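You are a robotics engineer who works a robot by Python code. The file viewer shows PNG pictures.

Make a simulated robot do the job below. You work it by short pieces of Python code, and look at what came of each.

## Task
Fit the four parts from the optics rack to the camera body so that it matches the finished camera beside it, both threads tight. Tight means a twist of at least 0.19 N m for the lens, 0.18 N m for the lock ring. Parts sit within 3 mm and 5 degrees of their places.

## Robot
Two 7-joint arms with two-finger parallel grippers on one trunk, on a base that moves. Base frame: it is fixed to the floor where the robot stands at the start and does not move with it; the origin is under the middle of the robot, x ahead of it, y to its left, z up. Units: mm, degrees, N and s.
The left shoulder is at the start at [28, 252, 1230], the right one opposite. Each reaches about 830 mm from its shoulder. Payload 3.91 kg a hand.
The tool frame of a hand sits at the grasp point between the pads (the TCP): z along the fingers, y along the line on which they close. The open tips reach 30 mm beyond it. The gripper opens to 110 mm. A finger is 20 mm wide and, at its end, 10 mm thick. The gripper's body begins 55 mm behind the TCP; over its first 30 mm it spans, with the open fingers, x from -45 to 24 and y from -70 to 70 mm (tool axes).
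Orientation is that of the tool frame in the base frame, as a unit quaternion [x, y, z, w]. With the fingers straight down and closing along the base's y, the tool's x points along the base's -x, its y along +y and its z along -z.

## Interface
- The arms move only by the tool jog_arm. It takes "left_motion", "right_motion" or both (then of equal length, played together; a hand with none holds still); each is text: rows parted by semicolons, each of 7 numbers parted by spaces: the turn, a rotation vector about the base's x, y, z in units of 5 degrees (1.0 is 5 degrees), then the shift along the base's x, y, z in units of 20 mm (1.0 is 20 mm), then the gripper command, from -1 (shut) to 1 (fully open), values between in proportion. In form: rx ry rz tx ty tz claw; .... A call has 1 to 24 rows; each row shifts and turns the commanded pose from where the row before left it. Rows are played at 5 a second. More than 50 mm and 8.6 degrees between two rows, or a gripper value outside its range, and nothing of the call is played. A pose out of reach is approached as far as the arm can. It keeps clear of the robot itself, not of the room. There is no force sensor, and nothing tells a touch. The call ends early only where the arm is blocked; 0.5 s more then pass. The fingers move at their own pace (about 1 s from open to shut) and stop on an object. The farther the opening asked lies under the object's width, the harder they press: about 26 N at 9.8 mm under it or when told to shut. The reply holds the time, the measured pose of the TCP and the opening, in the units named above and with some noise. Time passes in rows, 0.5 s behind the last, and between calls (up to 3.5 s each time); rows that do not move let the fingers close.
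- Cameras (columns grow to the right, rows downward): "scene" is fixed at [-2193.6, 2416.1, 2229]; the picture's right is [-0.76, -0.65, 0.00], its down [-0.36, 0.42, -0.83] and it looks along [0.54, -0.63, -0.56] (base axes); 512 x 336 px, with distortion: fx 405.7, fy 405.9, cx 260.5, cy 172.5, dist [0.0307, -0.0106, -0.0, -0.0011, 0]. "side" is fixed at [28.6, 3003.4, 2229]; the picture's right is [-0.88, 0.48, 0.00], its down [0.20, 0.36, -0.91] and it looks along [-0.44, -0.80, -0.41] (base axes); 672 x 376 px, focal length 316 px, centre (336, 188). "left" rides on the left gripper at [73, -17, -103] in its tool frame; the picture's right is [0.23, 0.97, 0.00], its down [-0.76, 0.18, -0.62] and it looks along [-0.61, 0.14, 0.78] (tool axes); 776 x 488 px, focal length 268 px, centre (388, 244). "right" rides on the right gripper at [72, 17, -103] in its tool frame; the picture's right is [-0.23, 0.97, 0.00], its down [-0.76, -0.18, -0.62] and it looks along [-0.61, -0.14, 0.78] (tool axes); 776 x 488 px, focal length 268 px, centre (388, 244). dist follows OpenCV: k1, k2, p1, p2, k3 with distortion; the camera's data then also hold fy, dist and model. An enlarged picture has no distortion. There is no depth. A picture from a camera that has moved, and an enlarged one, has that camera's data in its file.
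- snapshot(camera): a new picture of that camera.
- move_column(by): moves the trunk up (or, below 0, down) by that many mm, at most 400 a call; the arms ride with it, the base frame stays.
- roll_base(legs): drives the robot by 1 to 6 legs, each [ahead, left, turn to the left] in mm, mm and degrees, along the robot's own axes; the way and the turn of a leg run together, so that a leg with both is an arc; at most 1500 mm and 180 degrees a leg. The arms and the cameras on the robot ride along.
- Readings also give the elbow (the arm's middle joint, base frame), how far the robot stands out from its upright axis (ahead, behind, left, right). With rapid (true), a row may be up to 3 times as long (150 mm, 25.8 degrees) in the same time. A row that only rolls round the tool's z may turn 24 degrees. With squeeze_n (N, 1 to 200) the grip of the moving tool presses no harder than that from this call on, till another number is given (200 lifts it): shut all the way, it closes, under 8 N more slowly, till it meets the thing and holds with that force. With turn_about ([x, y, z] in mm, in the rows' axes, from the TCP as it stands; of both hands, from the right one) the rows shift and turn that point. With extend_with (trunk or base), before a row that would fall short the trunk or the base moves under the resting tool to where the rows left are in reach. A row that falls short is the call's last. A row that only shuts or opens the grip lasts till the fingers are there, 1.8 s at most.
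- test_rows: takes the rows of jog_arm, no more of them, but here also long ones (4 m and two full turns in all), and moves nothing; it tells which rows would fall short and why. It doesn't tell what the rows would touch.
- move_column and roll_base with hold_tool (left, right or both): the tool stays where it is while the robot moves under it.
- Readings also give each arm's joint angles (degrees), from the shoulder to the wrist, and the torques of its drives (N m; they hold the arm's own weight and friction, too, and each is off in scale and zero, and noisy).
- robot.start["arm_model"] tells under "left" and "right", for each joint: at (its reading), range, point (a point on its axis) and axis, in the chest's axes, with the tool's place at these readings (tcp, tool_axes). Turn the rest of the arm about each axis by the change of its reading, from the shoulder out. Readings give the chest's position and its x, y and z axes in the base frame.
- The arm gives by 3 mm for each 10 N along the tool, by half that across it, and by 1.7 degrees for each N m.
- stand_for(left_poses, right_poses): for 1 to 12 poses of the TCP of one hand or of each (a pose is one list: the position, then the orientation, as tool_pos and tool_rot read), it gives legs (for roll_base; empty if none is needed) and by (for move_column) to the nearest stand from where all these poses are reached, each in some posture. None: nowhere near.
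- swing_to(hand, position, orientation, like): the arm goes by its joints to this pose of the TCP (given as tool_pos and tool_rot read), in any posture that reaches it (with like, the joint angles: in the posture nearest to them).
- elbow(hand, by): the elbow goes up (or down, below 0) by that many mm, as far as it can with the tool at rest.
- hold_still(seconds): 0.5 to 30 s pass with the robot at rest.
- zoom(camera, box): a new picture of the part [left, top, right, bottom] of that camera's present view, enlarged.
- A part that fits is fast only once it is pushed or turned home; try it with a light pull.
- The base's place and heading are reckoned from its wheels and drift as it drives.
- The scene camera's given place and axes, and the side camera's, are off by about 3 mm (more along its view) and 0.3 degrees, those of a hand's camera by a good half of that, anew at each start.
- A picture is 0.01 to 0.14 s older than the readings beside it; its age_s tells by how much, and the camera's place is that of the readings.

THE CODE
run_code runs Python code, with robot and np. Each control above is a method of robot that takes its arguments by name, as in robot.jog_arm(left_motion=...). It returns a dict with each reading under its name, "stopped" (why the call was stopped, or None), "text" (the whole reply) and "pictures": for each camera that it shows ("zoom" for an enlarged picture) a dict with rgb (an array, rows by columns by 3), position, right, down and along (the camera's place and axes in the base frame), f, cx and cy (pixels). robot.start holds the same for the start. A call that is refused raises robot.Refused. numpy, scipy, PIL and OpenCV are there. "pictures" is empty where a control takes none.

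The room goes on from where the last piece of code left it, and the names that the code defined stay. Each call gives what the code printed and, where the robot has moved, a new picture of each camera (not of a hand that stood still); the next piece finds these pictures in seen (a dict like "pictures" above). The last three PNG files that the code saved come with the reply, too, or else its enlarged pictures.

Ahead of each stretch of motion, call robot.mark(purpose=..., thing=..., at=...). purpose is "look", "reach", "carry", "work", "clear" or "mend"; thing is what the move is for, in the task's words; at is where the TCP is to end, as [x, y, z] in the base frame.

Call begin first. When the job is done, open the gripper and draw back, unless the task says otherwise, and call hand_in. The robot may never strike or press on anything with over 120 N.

Request:
begin()

```text
The code runs in /workdir/runs/start0.
t: 0.0
left_tool_pos: [469.7, 250.6, 1191.1]
left_tool_rot: [-0.001, 1.0, 0.0, 0.0]
left_gripper_width: 109.9
left_joint angles: [118.5, 46.2, -83.3, 97.6, -77.8, 105.2, -126.3]
left_joint torques: [16.09, -1.4, 8.07, -0.5, -0.05, -0.03, 0.04]
left_elbow: [272.6, 472.9, 1296.8]
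right_tool_pos: [408.4, -141.5, 1105.2]
right_tool_rot: [-0.001, 1.0, 0.0, -0.001]
right_gripper_width: 110.0
right_joint angles: [152.2, 22.8, -137.1, 113.6, -52.9, 56.9, -119.4]
right_joint torques: [15.35, 0.02, 5.04, -3.57, 0.07, -0.19, 0.0]
right_elbow: [255.0, -362.7, 1449.4]
trunk travel left (down, up): [-483.0, 31.0]
robot x, y, heading: [-3.4, 4.5, 0.0]
stands out: [522.0, 280.0, 542.0, 437.0]
chest position: [10.4, -0.1, 1235.4]
chest axes: [[0.9682, 0.0, -0.25], [0.0, 1.0, 0.0], [0.25, 0.0, 0.9682]]
at 0 s; pictures: scene, right, left, side
```

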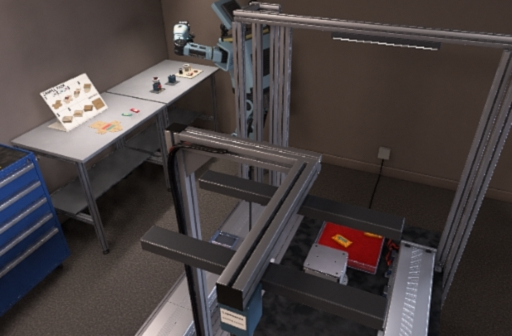

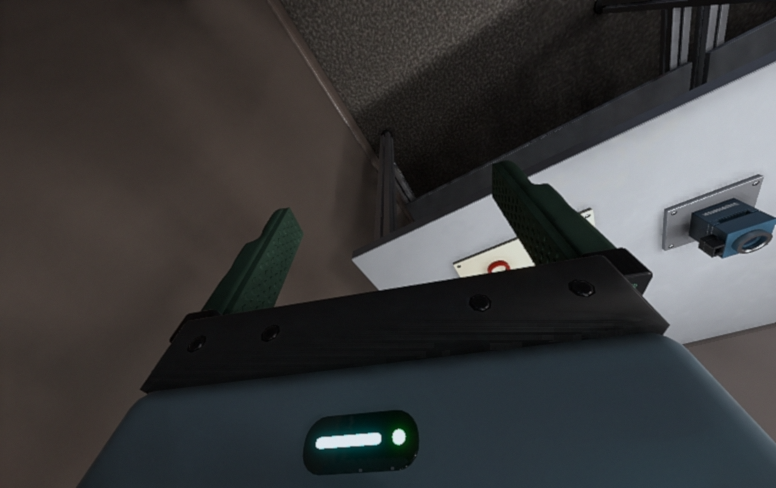

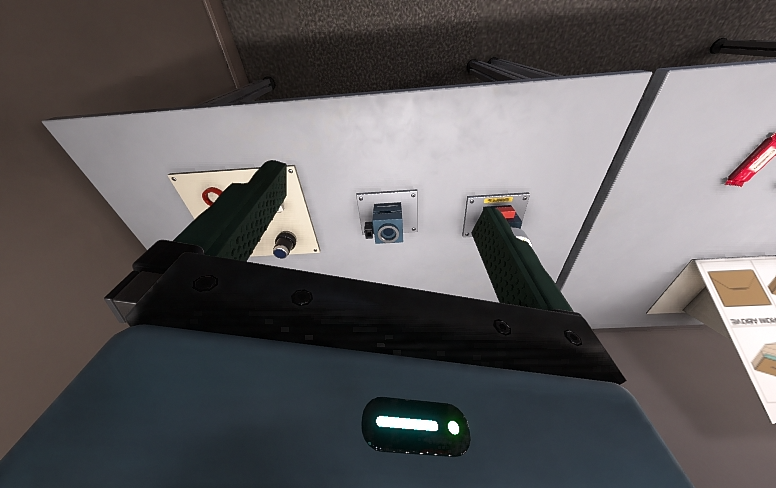

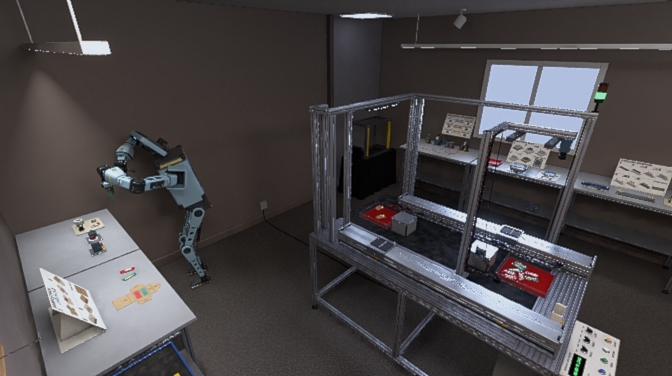

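```python
from PIL import Image
import os, json
print(robot.start.keys())
print(robot.start['arm_model'])
for k,v in robot.start['pictures'].items():
    print(k,{a:(b if a!='rgb' else b.shape) for a,b in v.items()})
def save(p,name):
    Image.fromarray(np.asarray(p['rgb']).astype(np.uint8)).save(name)
z1=robot.zoom(camera='scene',box=[140,50,215,105])['pictures']['zoom']; save(z1,'z1.png')
z2=robot.zoom(camera='side',box=[55,205,125,265])['pictures']['zoom']; save(z2,'z2.png')
z3=robot.zoom(camera='left',box=[340,175,440,260])['pictures']['zoom']; save(z3,'z3.png')
print({a:(b if a!='rgb' else b.shape) for a,b in z3.items()})
```

```text
dict_keys(['stopped', 'text', 't', 'left_tool_pos', 'left_tool_rot', 'left_gripper_width', 'left_joint angles', 'left_joint torques', 'left_elbow', 'right_tool_pos', 'right_tool_rot', 'right_gripper_width', 'right_joint angles', 'right_joint torques', 'right_elbow', 'trunk travel left (down, up)', 'robot x, y, heading', 'stands out', 'chest position', 'chest axes', 'pictures', 'arm_model'])
{'left': {'at': [118.51, 46.19, -83.32, 97.61, -77.77, 105.15, -126.31], 'range': [[-66.0, 170.0], [-23.0, 147.0], [-147.0, 147.0], [2.0, 144.0], [-164.0, 164.0], [-115.0, 115.0], [-172.0, 172.0]], 'point': [[20.0, 182.0, 0.0], [20.0, 252.0, 0.0], [80.7, 324.0, 33.0], [239.7, 471.5, 123.3], [308.1, 413.9, 173.9], [410.2, 251.5, 256.7], [423.9, 251.5, 203.4]], 'axis': [[0.0, -1.0, 0.0], [-0.4773, 0.0, 0.8788], [-0.6084, -0.7216, -0.3304], [0.5478, -0.0805, -0.8327], [-0.4886, 0.7772, -0.3965], [0.7797, 0.5929, 0.2012], [-0.2501, 0.0004, 0.9682]], 'slides': [False, False, False, False, False, False, False], 'tcp': [457.7, 251.4, 72.7], 'tool_axes': [[-0.9682, -0.0009, -0.2501], [-0.0008, 1.0, -0.0007], [0.2501, -0.0004, -0.9682]]}, 'right': {'at': [152.17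, 22.83, -137.12, 113.57, -52.91, 56.91, -119.38], 'range': [[-66.0, 170.0], [-23.0, 147.0], [-147.0, 147.0], [2.0, 144.0], [-164.0, 164.0], [-115.0, 115.0], [-172.0, 172.0]], 'point': [[20.0, -182.0, 0.0], [20.0, -252.0, 0.0], [63.0, -290.7, 81.4], [186.4, -362.3, 268.0], [260.0, -293.7, 247.3], [371.7, -141.2, 158.3], [385.5, -141.2, 105.1]], 'axis': [[0.0, -1.0, 0.0], [0.8843, 0.0, -0.4669], [0.4304, -0.3879, 0.815], [-0.469, 0.6754, 0.5691], [0.5348, 0.73, -0.4256], [-0.8435, 0.4908, -0.218], [0.2503, 0.0, -0.9682]], 'slides': [False, False, False, False, False, False, False], 'tcp': [419.3, -141.2, -25.6], 'tool_axes': [[-0.9682, 0.0004, -0.2503], [0.0003, 1.0, 0.0001], [0.2503, 0.0, -0.9682]]}}
scene {'position': array([-2193.6,  2416.1,  2229. ]), 'right': array([-0.7601, -0.6498,  0.    ]), 'down': array([-0.3622,  0.4237, -0.8302]), 'along': array([ 0.5395, -0.631 , -0.5574]), 'f': 405.7, 'cx': 260.5, 'cy': 172.5, 'fy': 405.9, 'dist': array([ 0.0307, -0.0106, -0.    , -0.0011,  0.    ]), 'model': 'radial', 'age_s': 0.089, 'rgb': (336, 512, 3)}
right {'position': array([ 334.9, -123.8, 1208.5]), 'right': array([ 0.2277,  0.9738, -0.0019]), 'down': array([ 0.7619, -0.177 ,  0.623 ]), 'along': array([ 0.6064, -0.1433, -0.7822]), 'f': 268.3, 'cx': 388.0, 'cy': 244.0, 'age_s': 0.064, 'rgb': (488, 776, 3)}
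left {'position': array([ 396.8,  234.5, 1295.1]), 'right': array([-2.286e-01,  9.735e-01, -6.000e-04]), 'down': array([0.7618, 0.1793, 0.6226]), 'along': array([ 0.6061,  0.1419, -0.7826]), 'f': 268.3, 'cx': 388.0, 'cy': 244.0, 'age_s': 0.066, 'rgb': (488, 776, 3)}
side {'position': array([  28.6, 3003.4, 2229. ]), 'right': array([-0.8751,  0.4839,  0.    ]), 'down': array([ 0.1989,  0.3597, -0.9116]), 'along': array([-0.4412, -0.7977, -0.4111]), 'f': 315.5, 'cx': 336.0, 'cy': 188.0, 'age_s': 0.079, 'rgb': (376, 672, 3)}
{'position': array([ 396.8,  234.5, 1295.1]), 'right': array([-2.286e-01,  9.735e-01, -6.000e-04]), 'down': array([0.7618, 0.1793, 0.6226]), 'along': array([ 0.6061,  0.1419, -0.7826]), 'f': 1540.5, 'cx': 376.5, 'cy': 396.1, 'age_s': 0.066, 'rgb': (488, 776, 3)}
at 0 s; pictures: z1.png, z2.png, z3.png
```

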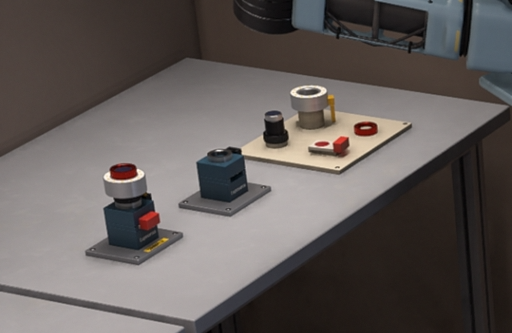

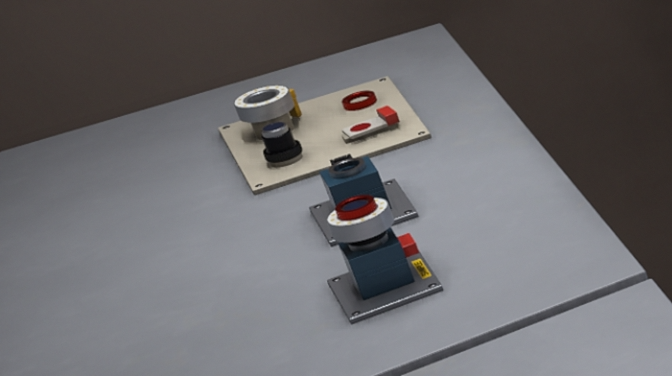

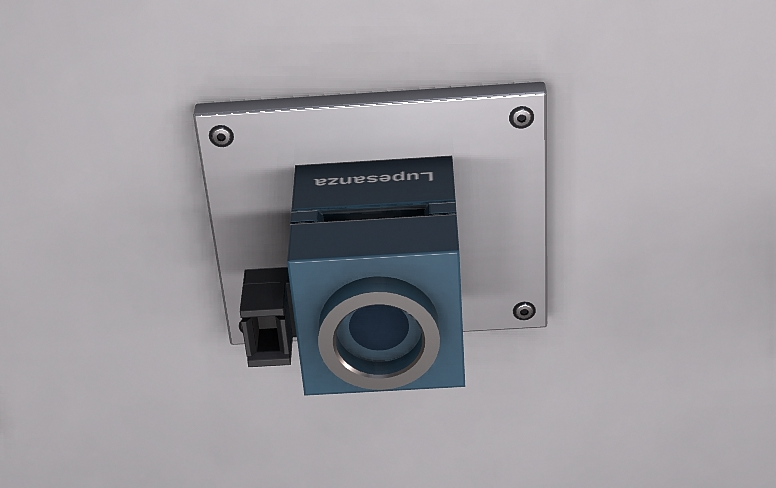

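```python
def Z(cam,box,name,scale=1):
    p=robot.zoom(camera=cam,box=box)['pictures']['zoom']
    im=Image.fromarray(np.asarray(p['rgb']).astype(np.uint8))
    if scale!=1: im=im.resize((int(im.width*scale),int(im.height*scale)),Image.LANCZOS)
    im.save(name); 
    return p
za=Z('scene',[143,68,181,98],'z1.png',2)
zb=Z('scene',[170,58,206,82],'z2.png',2)
zc=Z('side',[66,210,111,260],'z3.png',2)
for p in (za,zb,zc): print(p['f'],p['cx'],p['cy'],p['rgb'].shape)
```

```text
4506.4 1345.1 1156.0 (333, 512, 3)
5640.8 1260.1 1585.9 (333, 512, 3)
2372.4 2197.2 -165.4 (376, 672, 3)
at 0 s; pictures: z1.png, z2.png, z3.png
```

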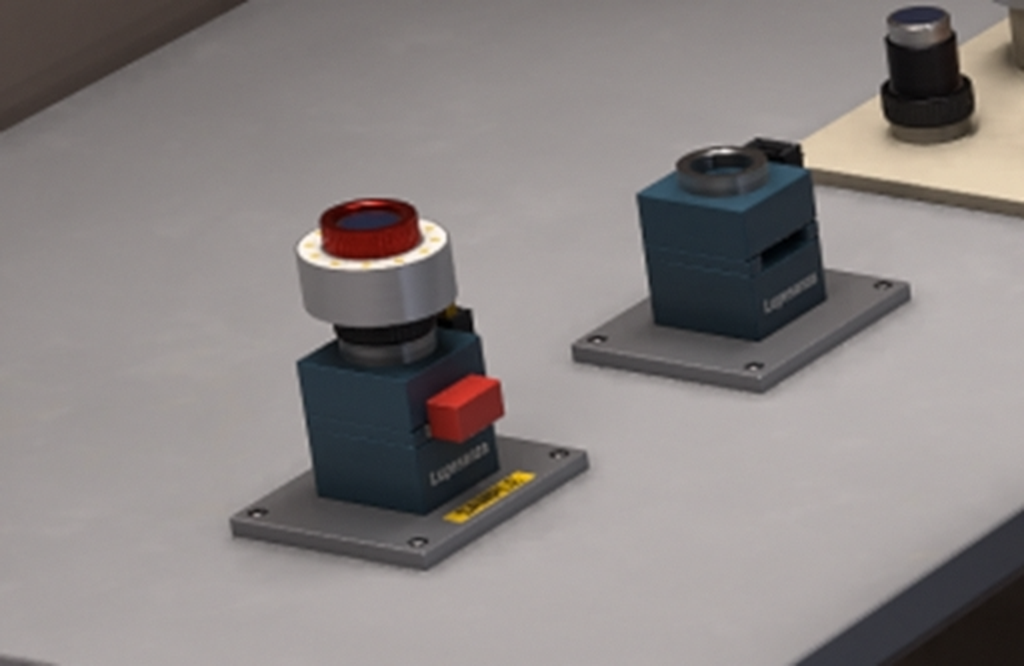

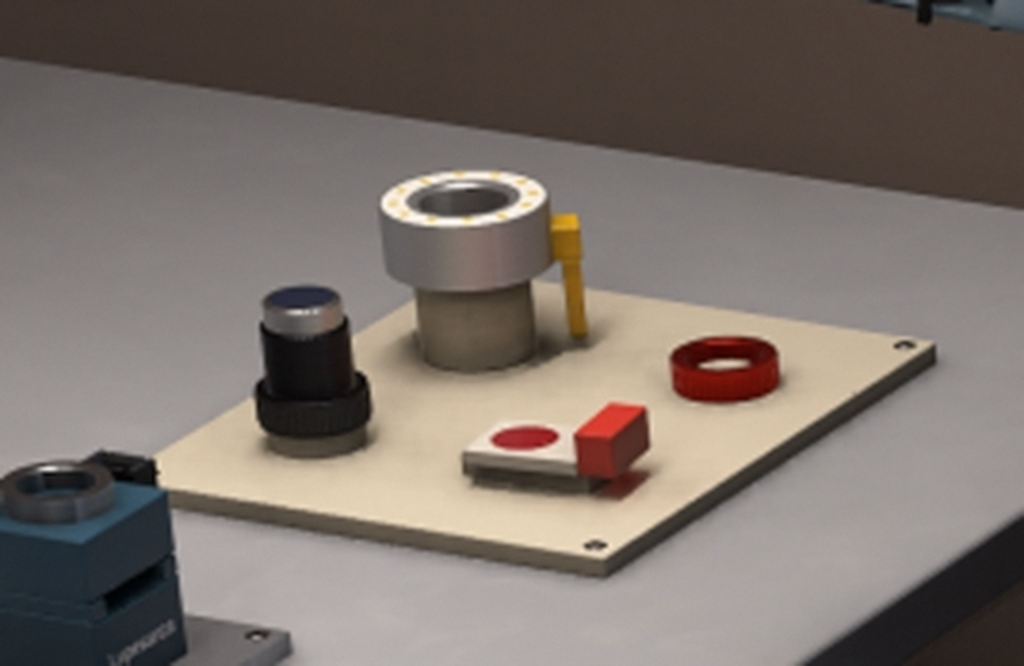

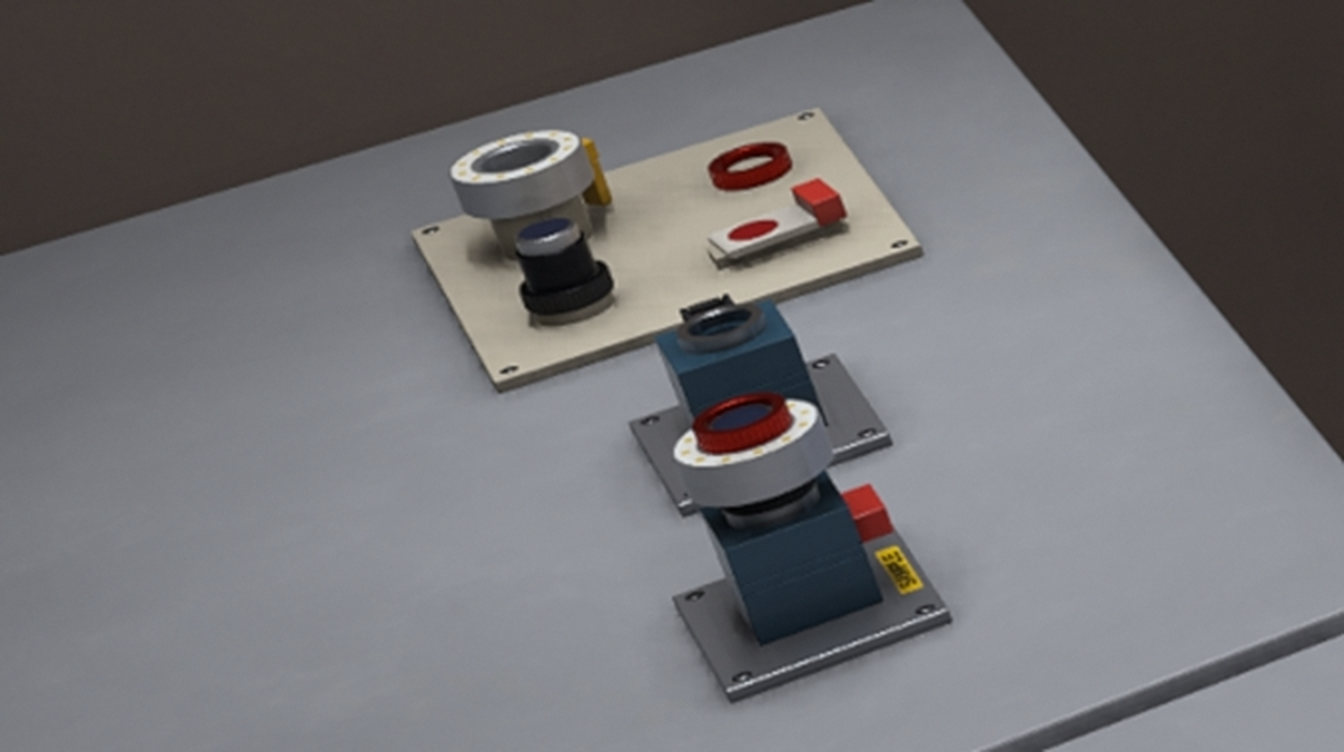

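```python
zd=Z('left',[450,175,560,260],'z4.png')
ze=Z('left',[160,150,330,270],'z5.png')
zf=Z('right',[650,165,776,275],'z6.png')
```

```text
at 0 s; pictures: z4.png, z5.png, z6.png
```

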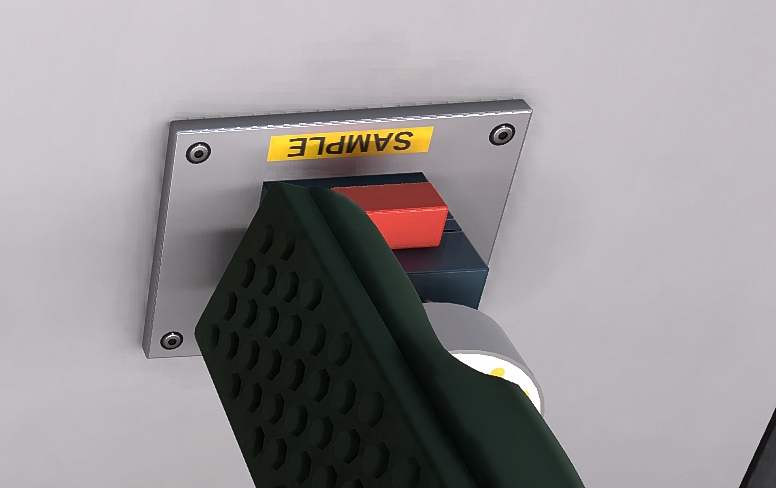

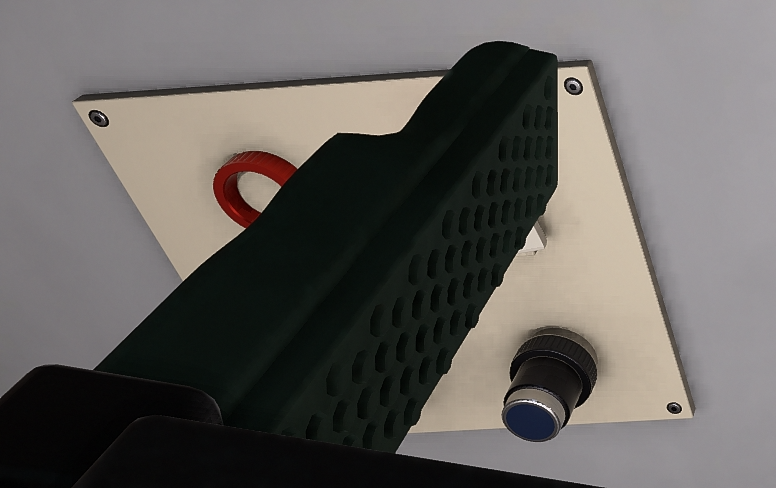

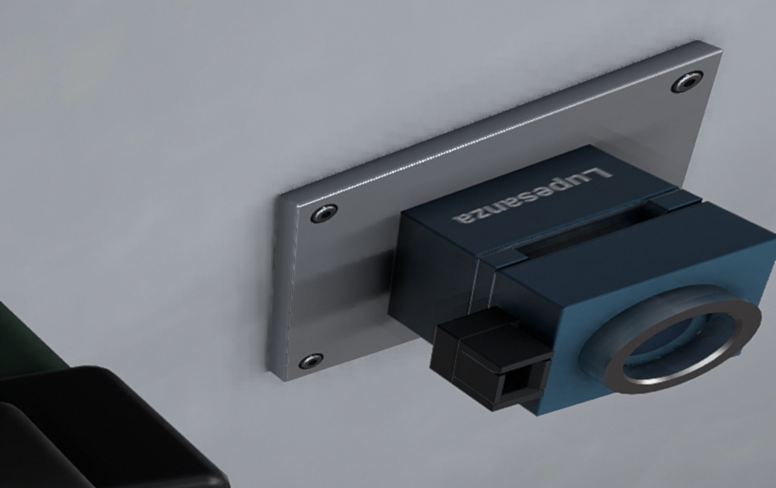

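```python
import cv2, pickle
from scipy.spatial.transform import Rotation as R
from scipy.optimize import least_squares
from PIL import ImageDraw
def ray(p,u,v):
    d=np.array(p['along'])+ (u-p['cx'])/p['f']*np.array(p['right'])+(v-p['cy'])/p['f']*np.array(p['down'])
    return np.array(p['position'],float), d/np.linalg.norm(d)
def proj(p,X):
    X=np.atleast_2d(np.array(X,float))-np.array(p['position'])
    z=X@np.array(p['along'])
    return np.stack([p['cx']+p['f']*(X@np.array(p['right']))/z, p['cy']+p['f']*(X@np.array(p['down']))/z],-1)
def onz(p,u,v,z):
    o,d=ray(p,u,v); return o+d*(z-o[2])/d[2]
def tri(obs):
    A=np.zeros((3,3));b=np.zeros(3)
    rs=[ray(*o) for o in obs]
    for o,d in rs:
        M=np.eye(3)-np.outer(d,d);A+=M;b+=M@o
    X=np.linalg.solve(A,b)
    return X,[float(np.linalg.norm(np.cross(X-o,d))) for o,d in rs]
np.set_printoptions(precision=2,suppress=True,linewidth=150)
def crop(p,box,name,s=3,grid=20,pts=None,gamma=1.0):
    a=np.asarray(p['rgb']).astype(np.float32)/255
    a=(a**gamma*255).astype(np.uint8)
    im=Image.fromarray(a).crop(box).resize(((box[2]-box[0])*s,(box[3]-box[1])*s),Image.BICUBIC)
    d=ImageDraw.Draw(im)
    if grid:
        for x in range((box[0]//grid+1)*grid,box[2],grid):
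            d.line([((x-box[0]+.5)*s,0),((x-box[0]+.5)*s,6)],fill=(255,255,0)); d.text(((x-box[0])*s-8,8),str(x),fill=(255,255,0))
        for y in range((box[1]//grid+1)*grid,box[3],grid):
            d.line([(0,(y-box[1]+.5)*s),(6,(y-box[1]+.5)*s)],fill=(255,255,0)); d.text((8,(y-box[1])*s-4),str(y),fill=(255,255,0))
    if pts is not None:
        for u,v in pts:
            x=(u-box[0])*s;y=(v-box[1])*s
            d.ellipse([x-1,y-1,x+1,y+1],fill=(0,255,0))
    im.save(name)
L0=z3; R0=zf
# screws
obs={'s_near_ym':[(L0,221,136),(R0,323,214)],'s_near_yp':[(L0,521,117),(R0,687,82)],
'top_near_ym':[(L0,289,261),(R0,563,305)],'top_far_ym':[(L0,305,394),(R0,538,416)],
'bot_near_ym':[(L0,295,165),(R0,402,211)],'bot_near_yp':[(L0,453,156),(R0,590,145)]}
for k,o in obs.items(): print(k,*tri(o))
zg=Z('right',[690,190,776,265],'z6.png')
crop(L0,(220,140,480,410),'c1.png',4,gamma=0.6)
crop(zg,(100,0,776,488),'c2.png',2,gamma=0.6)
```

```text
s_near_ym [638.35 240.88 867.24] [0.24897748749188978, 0.24897748749173085]
s_near_yp [610.19 330.38 867.34] [0.030500361551870078, 0.03050036155177831]
top_near_ym [643.   266.23 921.27] [0.35775544593408987, 0.35775544593398423]
top_far_ym [689.92 280.34 922.46] [0.21706384295857964, 0.2170638429586577]
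bot_near_ym [642.7  265.46 867.8 ] [0.0819625015047302, 0.08196250150479349]
bot_near_yp [628.58 313.4  867.24] [0.22924263061431785, 0.22924263061439085]
at 0 s; pictures: z6.png, c1.png, c2.png
```

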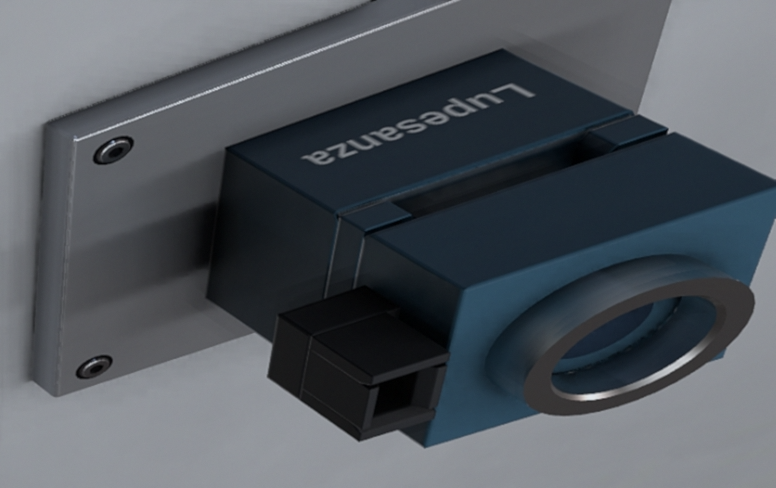

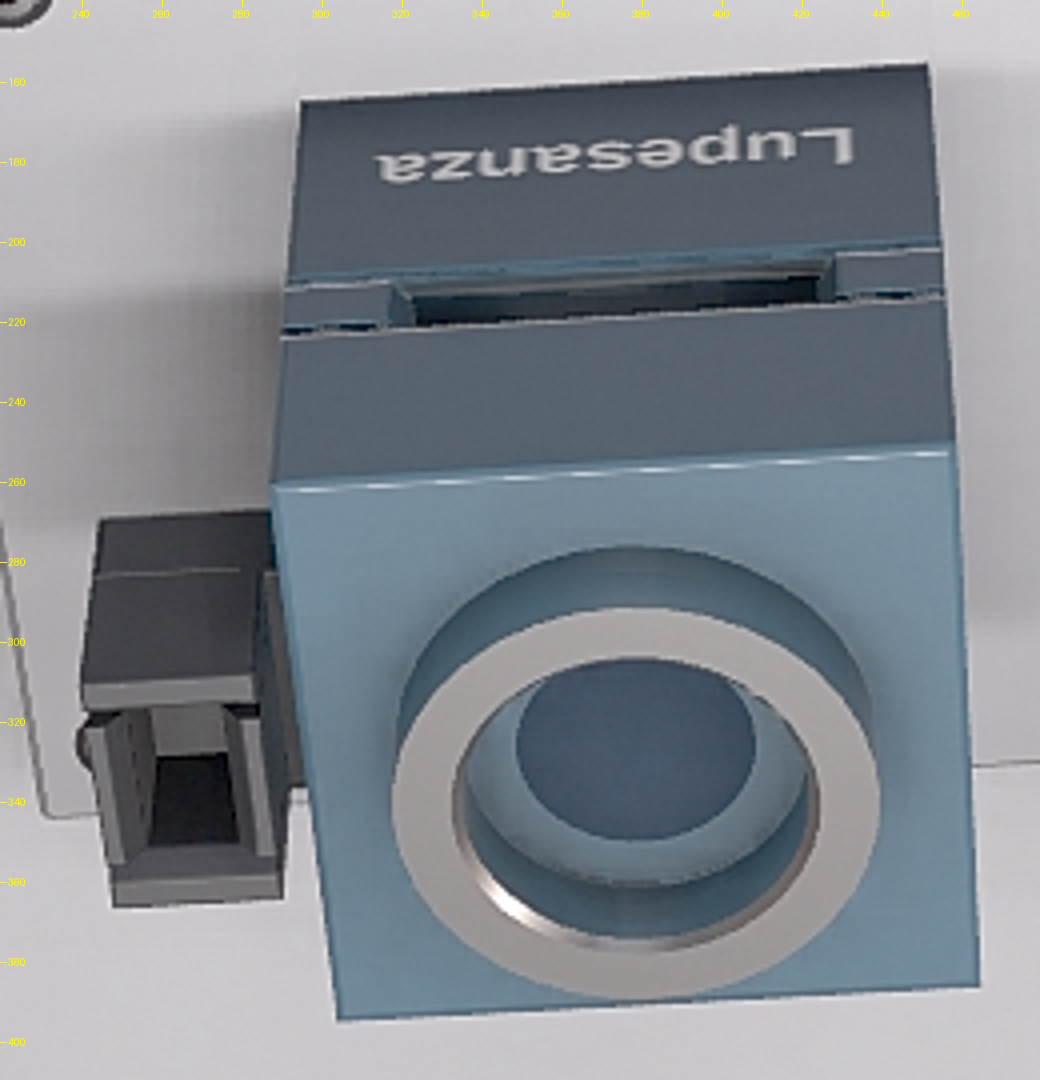

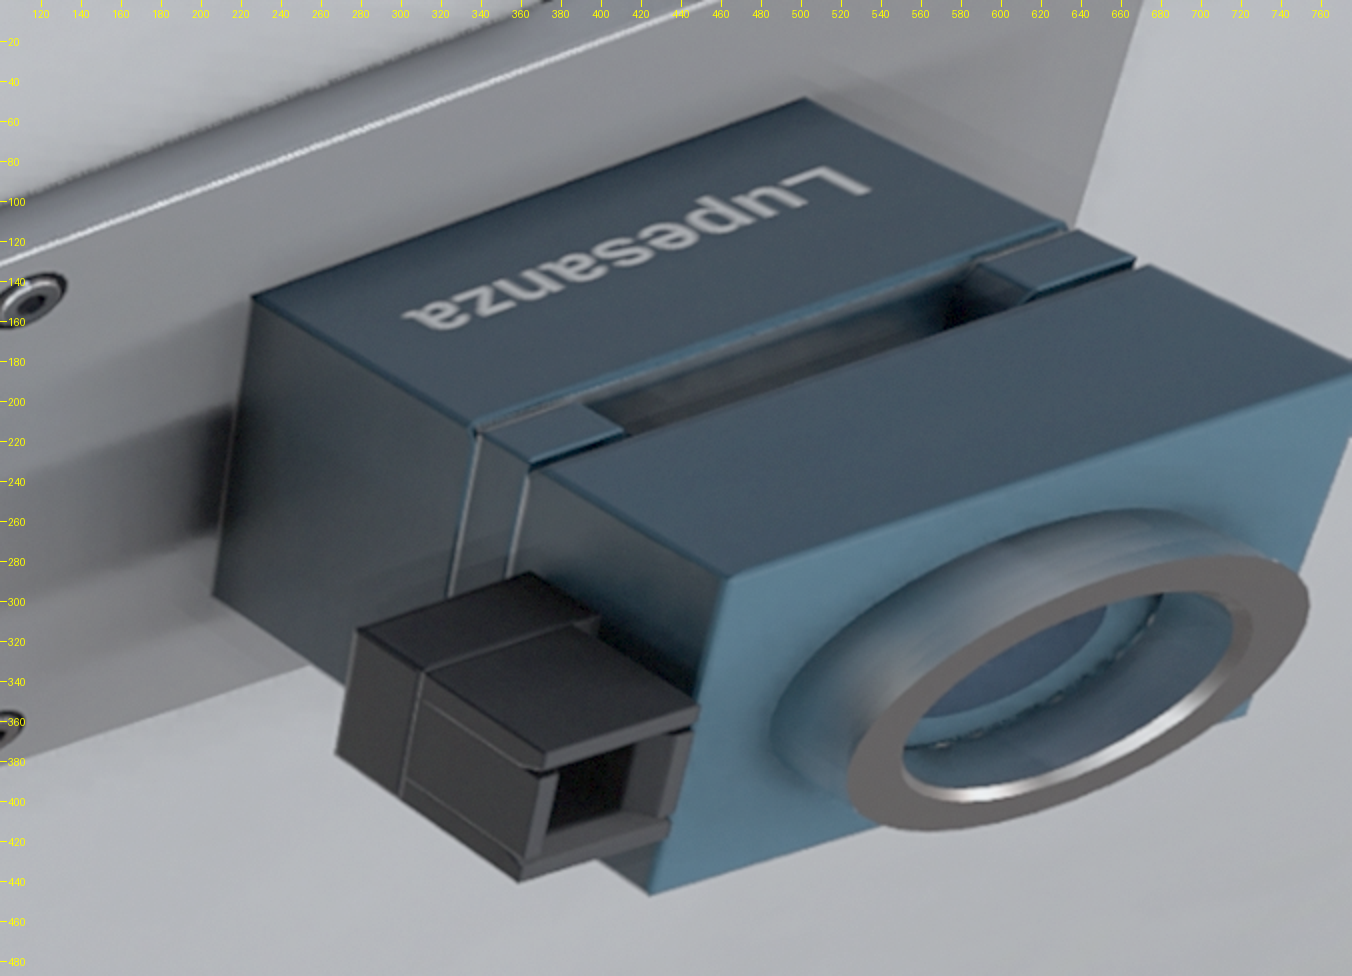

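```python
a=lambda x,y:(L0,220+x/4,140+y/4)
b=lambda x,y:(zg,100+x/2,y/2)
obs={'top_near_ym':[a(273,488),b(727,578)],'top_far_ym':[a(338,1021),b(650,896)],
'bot_near_ym':[a(301,101),b(252,296)],'bot_near_yp':[a(929,64),b(805,97)],
'slot_top_ym':[a(281,338),b(529,470)],'slot_top_yp':[a(944,298),b(1150,264)],
'slot_bot_ym':[a(286,277),b(472,428)],'slot_bot_yp':[a(940,238),b(1064,222)],
'wall_ym_in_b':[a(390,280),b(582,403)],'wall_yp_in_b':[a(833,254),b(980,262)],
'wall_ym_in_t':[a(388,323),b(624,428)],'wall_yp_in_t':[a(835,294),b(1035,291)],
'sock_near_out':[a(81,684),b(547,754)],'sock_near_in':[a(252,674),b(696,704)],
'sock_far_out':[a(113,907),b(518,882)],
'sock_bot':[a(100,520),b(358,630)],'sock_mid':[a(94,574),b(426,672)],
}
P={}
for k,o in obs.items():
    X,e=tri(o);P[k]=X; print(k,X,np.round(e,2))
for x,y in [(273,488),(338,1021),(980,987),(955,448)]: print(onz(*a(x,y),921.5))
crop(za,(100,80,300,300),'c1.png',5,gamma=0.7)
crop(zc,(320,170,500,360),'c2.png',5,gamma=0.7)
crop(zb,(110,70,420,270),'c3.png',4,gamma=0.8)
```

```text
top_near_ym [643.34 265.98 921.8 ] [0.1 0.1]
top_far_ym [690.41 280.34 922.28] [0.09 0.09]
bot_near_ym [643.06 265.54 867.54] [0.21 0.21]
bot_near_yp [628.45 313.22 867.16] [0.02 0.02]
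slot_top_ym [643.87 265.64 901.24] [0.15 0.15]
slot_top_yp [628.34 313.   902.18] [0.03 0.03]
slot_bot_ym [642.86 265.46 894.45] [0.28 0.28]
slot_bot_yp [628.21 312.96 893.96] [0.04 0.04]
wall_ym_in_b [640.13 273.02 896.28] [0.22 0.22]
wall_yp_in_b [630.43 305.17 895.54] [0.02 0.02]
wall_ym_in_t [640.71 273.27 900.84] [0.09 0.09]
wall_yp_in_t [630.58 305.22 900.97] [0.02 0.02]
sock_near_out [661.45 255.25 925.24] [0.12 0.12]
sock_near_in [657.82 267.36 924.88] [0.02 0.02]
sock_far_out [681.15 261.22 925.29] [0.09 0.09]
sock_bot [661.57 255.18 903.6 ] [0.18 0.18]
sock_mid [661.19 255.18 911.48] [0.21 0.21]
[643.65 265.99 921.5 ]
[690.92 280.45 921.5 ]
[676.3  327.96 921.5 ]
[629.01 313.19 921.5 ]
at 0 s; pictures: c1.png, c2.png, c3.png
```

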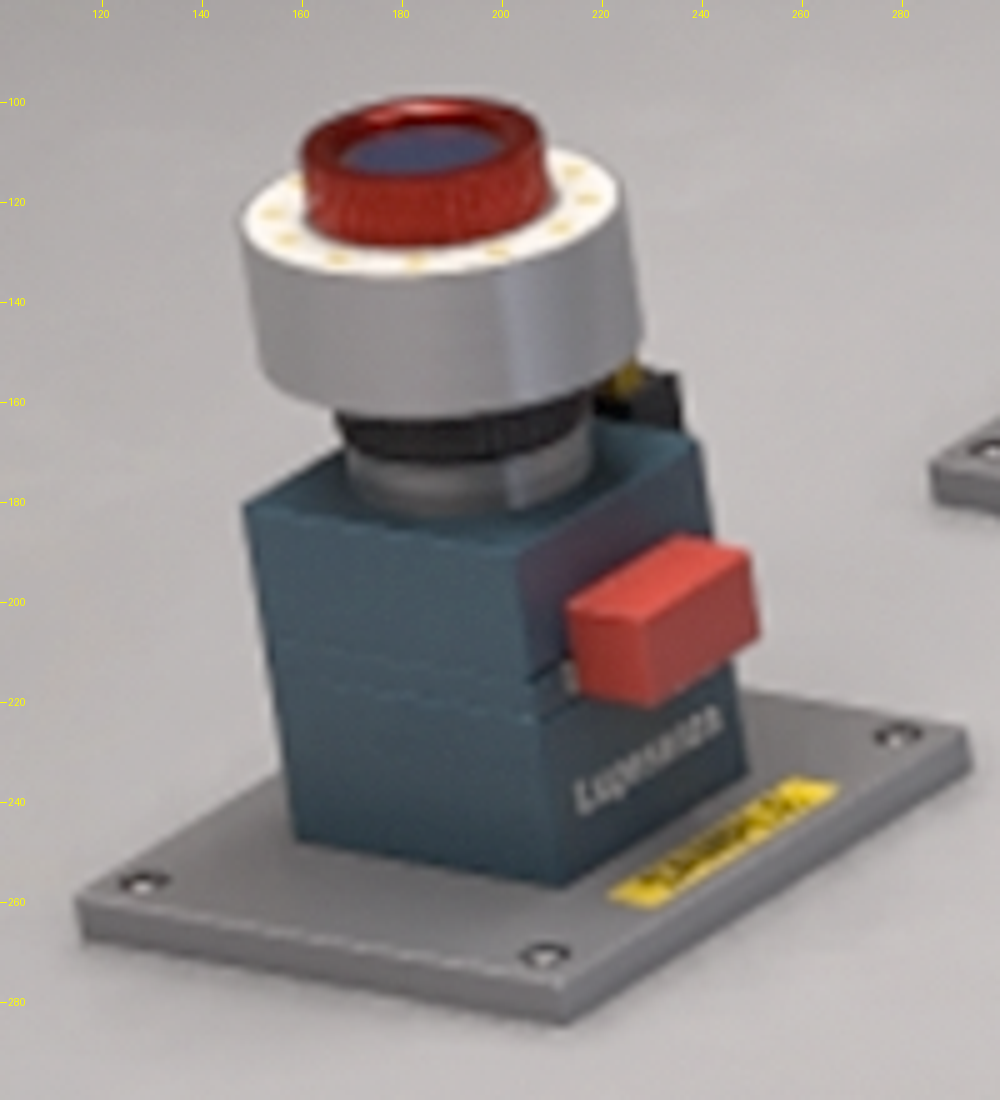

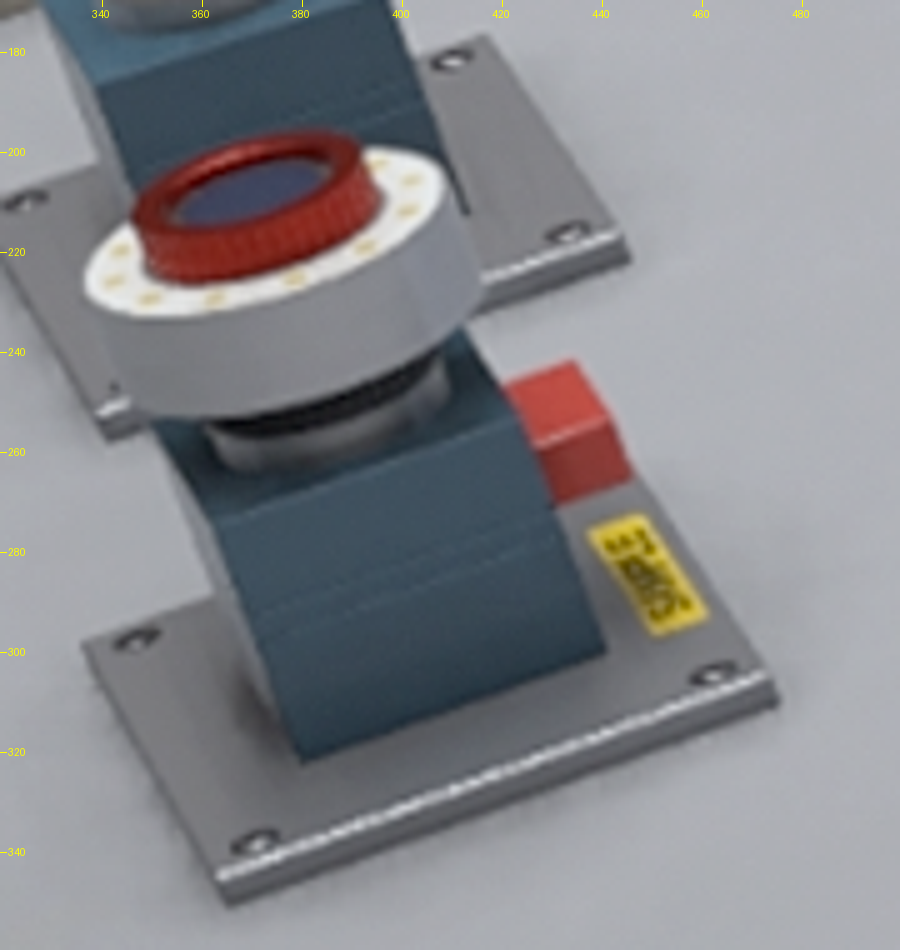

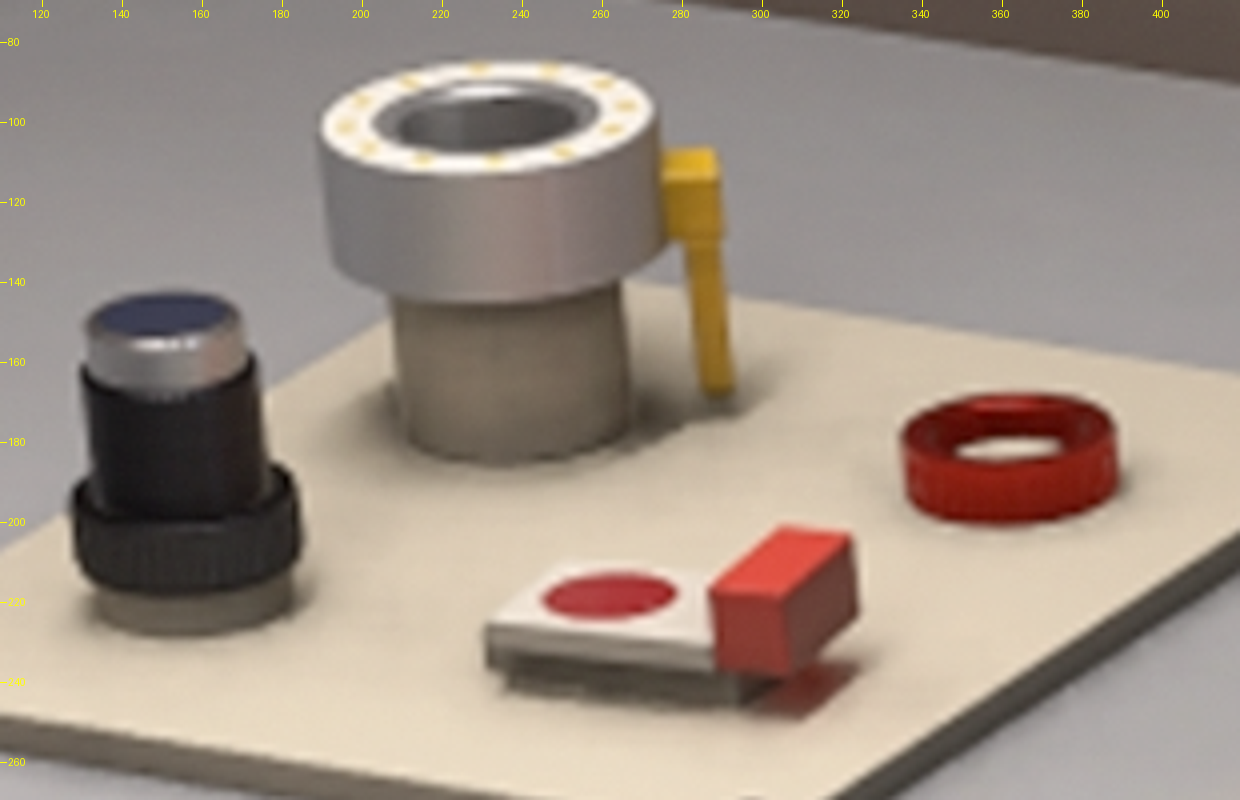

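```python
zr1=Z('right',[440,195,600,300],'z4.png')
zl1=Z('left',[240,190,330,270],'z5.png')
zl2=Z('left',[160,160,260,230],'z6.png')
```

```text
at 0 s; pictures: z4.png, z5.png, z6.png
```

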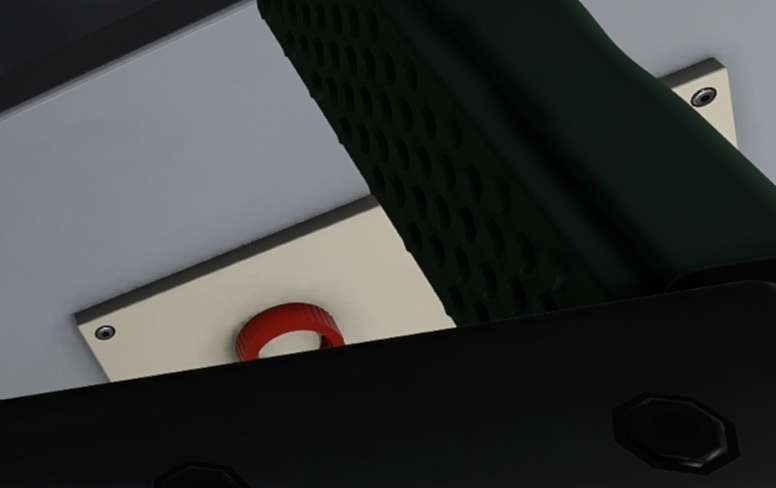

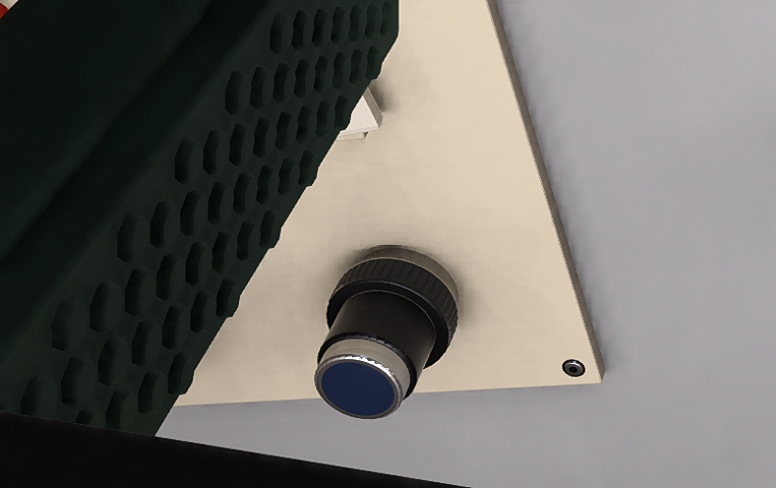

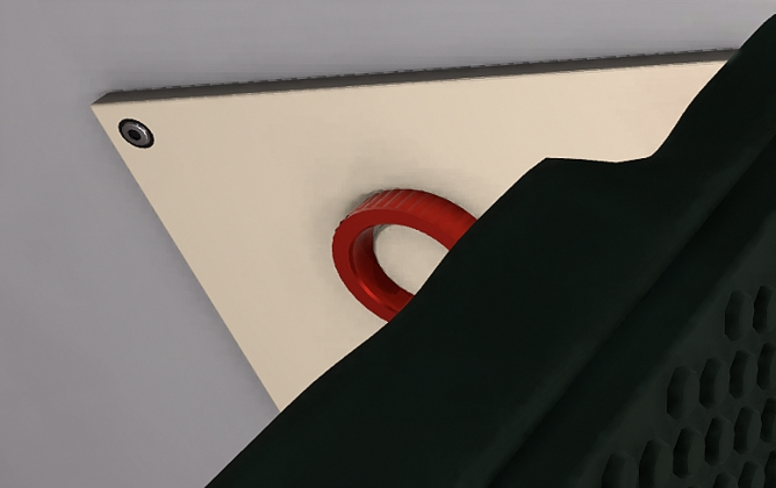

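```python
K={}
K['r_near_ym'],e=tri([(zl2,135.5,133),(zr1,105,332)]);print(K['r_near_ym'],e)
K['r_near_yp'],e=tri([(ze,573.5,86),(zr1,704,96.5)]);print(K['r_near_yp'],e)
zr=(K['r_near_ym'][2]+K['r_near_yp'][2])/2
K['r_far_yp']=onz(zl1,573.5,368,zr);print(K['r_far_yp'])
K['b_near_ym']=np.array([638.35,240.88,867.24]);K['b_near_yp']=np.array([610.19,330.38,867.34])
K['b_far_yp']=onz(L0,524,311,867.3)
K['s_near_ym']=onz(zd,198,152.5,867.3);K['s_near_yp']=onz(zd,502,134,867.3);K['s_far_ym']=onz(zd,171.5,340.5,867.3)
K['s_far_yp']=K['s_far_ym']+K['s_near_yp']-K['s_near_ym']
K['r_far_ym']=K['r_far_yp']+K['r_near_ym']-K['r_near_yp']
K['b_far_ym']=K['b_far_yp']+K['b_near_ym']-K['b_near_yp']
for k in K: print(k,K[k])
# fixed cams: observations (in 2x pictures)
sc=[(za,257/2,513/2,'s_far_yp'),(za,418/2,542/2,'s_near_yp'),(za,560/2,454/2,'s_near_ym'),(za,597/2,341/2,'b_far_yp'),(za,754/2,366/2,'b_near_yp'),(za,883/2,286/2,'b_near_ym'),
(zb,595/2,545/2,'r_near_yp'),(zb,905/2,345/2,'r_near_ym'),(zb,258/2,636/2,'b_near_ym')]
sd=[(zc,430/2,230/2,'r_far_ym'),(zc,806/2,116/2,'r_near_ym'),(zc,899/2,244/2,'r_near_yp'),(zc,509/2,370/2,'r_far_yp'),(zc,650/2,420/2,'b_far_ym'),(zc,821/2,364/2,'b_near_ym'),(zc,867/2,433/2,'b_near_yp'),(zc,695/2,595/2,'s_far_ym'),(zc,925/2,609/2,'s_near_yp'),(zc,742/2,677/2,'s_far_yp')]
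def adj(p,x):
    q=dict(p);r=R.from_rotvec(x[:3])
    for k in('right','down','along'): q[k]=r.apply(p[k])
    q['position']=np.array(p['position'])+x[3:6]
    return q
def fitcam(o):
    def f(x):
        r=[]
        for p,u,v,k in o: r+=list(proj(adj(p,x),K[k])[0]-[u,v])
        return np.array(r+list(x[3:6]/6*0.5)+list(x[:3]/0.006*0.5))
    s=least_squares(f,np.zeros(6),x_scale=[1e-3]*3+[1]*3);print(s.x[:3]*57.3,s.x[3:],s.fun[:-6]);return s.x
xs=fitcam(sc);xd=fitcam(sd)
ZA=adj(za,xs);ZB=adj(zb,xs);ZC=adj(zc,xd)
```

```text
[674.52 -77.03 867.76] [0.7776079383504992, 0.777607938350477]
[613.86 117.5  867.59] [0.3612479665046406, 0.36124796650461666]
[778.66 169.24 867.68]
r_near_ym [674.52 -77.03 867.76]
r_near_yp [613.86 117.5  867.59]
r_far_yp [778.66 169.24 867.68]
b_near_ym [638.35 240.88 867.24]
b_near_yp [610.19 330.38 867.34]
b_far_yp [680.65 352.42 867.3 ]
s_near_ym [597.85 437.4  867.3 ]
s_near_yp [570.02 527.09 867.3 ]
s_far_ym [668.31 459.27 867.3 ]
s_far_yp [640.47 548.96 867.3 ]
r_far_ym [839.32 -25.29 867.84]
b_far_ym [708.81 262.92 867.2 ]
[ 0.21 -0.12 -0.04] [ 0.17  3.13 -2.6 ] [ 0.34  0.02 -0.01  0.16 -0.38  0.18  0.35 -0.54  0.06  0.32 -0.33 -0.1   0.17  0.24  0.19 -0.03 -0.38 -0.23]
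[ 0.09 -0.04 -0.26] [ 7.23 -5.19 -5.18] [ 0.7  -0.19 -0.53 -0.08 -0.07 -0.01  0.72 -0.23 -0.34  0.58 -0.56  0.04 -0.04 -0.16  0.02  0.22  0.07  0.11 -0.05 -0.28]
at 0 s; pictures: none, as the robot has not moved
```

```python
th=np.radians(17.2);U=np.array([np.cos(th),np.sin(th),0]);V=np.array([-np.sin(th),np.cos(th),0]);EZ=np.array([0,0,1.])
B0=np.array([659.9,296.8,867.3])
def loc(X,O=None):
    d=np.array(X)-(B0 if O is None else O);return np.array([d@U,d@V,d[2]])
for k in P: print(k,loc(P[k]))
for k in K: print(k,loc(K[k]))
B=lambda x,y:(ZB,110+x/4,70+y/4)
C=lambda x,y:(ZC,x/2,y/2)
print('lens top',*tri([B(164,314),C(546,229),(zl1,358,388)]))
print('light top',*tri([B(486,115),C(519,157)]))
print('ring top',*tri([B(1009,428),C(749,158)]))
print('filter disc',*tri([B(610,596),C(752,230)]))
A_=lambda x,y:(ZA,100+x/5,80+y/5)
C_=lambda x,y:(ZC,320+x/5,170+y/5)
print('sample lens top',*tri([A_(424,148),C_(252,190)]))
print('sample ring top',*tri([A_(424,136),C_(247,179)]))
print('sample light top',*tri([A_(432,207),C_(265,231)]))
crop(zc,(210,50,440,170),'c2.png',6,gamma=0.8)
```

```text
top_near_ym [-24.93 -24.54  54.5 ]
top_far_ym [ 24.28 -24.75  54.98]
bot_near_ym [-25.33 -24.88   0.24]
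bot_near_yp [-25.19  24.99  -0.14]
slot_top_ym [-24.53 -25.03  33.94]
slot_top_yp [-25.36  24.8   34.88]
slot_bot_ym [-25.54 -24.9   27.15]
slot_bot_yp [-25.49  24.8   26.66]
wall_ym_in_b [-25.91 -16.87  28.98]
wall_yp_in_b [-25.68  16.71  28.24]
wall_ym_in_t [-25.29 -16.8   33.54]
wall_yp_in_t [-25.52  16.71  33.67]
sock_near_out [-10.81 -40.15  57.94]
sock_near_in [-10.69 -27.51  57.58]
sock_far_out [  9.78 -40.28  57.99]
sock_bot [-10.71 -40.25  36.3 ]
sock_mid [-11.08 -40.14  44.18]
r_near_ym [ -96.58 -361.43    0.46]
r_near_yp [ -97.01 -157.67    0.29]
r_far_yp [  75.72 -156.98    0.38]
b_near_ym [-37.12 -47.05  -0.06]
b_near_yp [-37.56  46.78   0.04]
b_far_yp [36.27 46.99  0.  ]
s_near_ym [-17.7  152.66   0.  ]
s_near_yp [-17.76 246.57   0.  ]
s_far_ym [ 56.07 152.72   0.  ]
s_far_yp [ 56.01 246.63   0.  ]
r_far_ym [  76.15 -360.74    0.54]
b_far_ym [ 36.71 -46.83  -0.1 ]
lens top [757.18 113.96 917.69] [0.6056683269832397, 0.5082496835738095, 0.2988603544679714]
light top [779.14  24.26 922.58] [0.8540989855090924, 0.8540989855089418]
ring top [691.22 -10.08 878.95] [0.38539193416275774, 0.3853919341622793]
filter disc [679.26  89.37 880.77] [0.09327730093467757, 0.09327730093502601]
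sample lens top [618.69 493.48 973.9 ] [0.34592656707133235, 0.3459265670709417]
sample ring top [618.95 492.88 975.83] [0.09583083708095477, 0.09583083708132076]
sample light top [619.06 493.36 964.57] [0.18038717083206107, 0.18038717083237965]
at 0 s; pictures: c2.png
```

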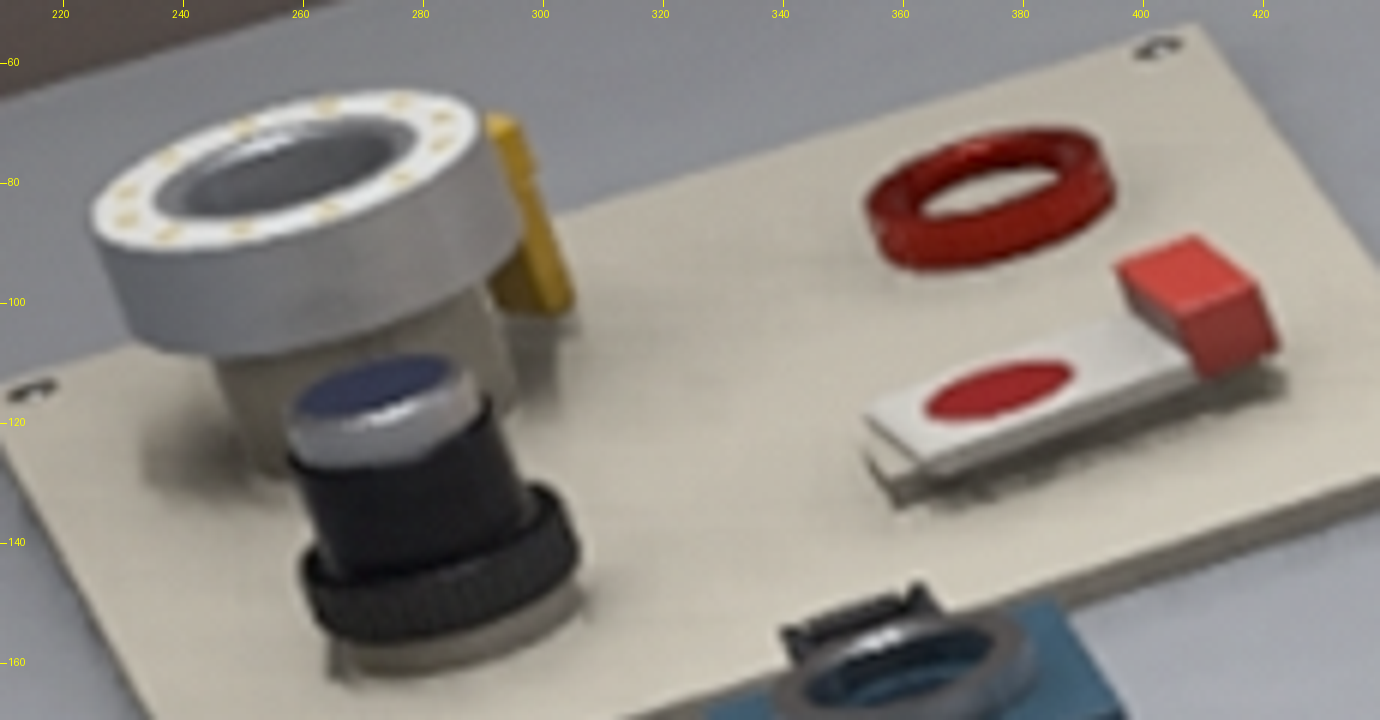

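```python
pl=robot.start['pictures']['left']
for uv in [(43,121),(655,70),(400,93),(560,288),(640,328)]: 
    X=onz(pl,*uv,859.3);print(X,loc(X))
print('robot',loc([0,0,0]))
Z('side',[80,110,260,310],'z4.png',2)
Z('scene',[150,0,290,170],'z5.png',2)
s=robot.snapshot(camera='left');print(s.keys());print(s['text'])
```

```text
[ 621.72 -252.28  859.3 ] [-198.84 -513.23   -8.  ]
[354.42 599.6  859.3 ] [-202.28  379.59   -8.  ]
[461.08 267.01 859.3 ] [-198.73   30.34   -8.  ]
[770.9  743.59 859.3 ] [238.16 393.99  -8.  ]
[ 863.46 1058.62  859.3 ] [419.73 667.56  -8.  ]
robot [-718.15  -88.39 -867.3 ]
dict_keys(['stopped', 'text', 'taken', 'pictures'])
taken
at 0 s; pictures: z4.png, z5.png
```

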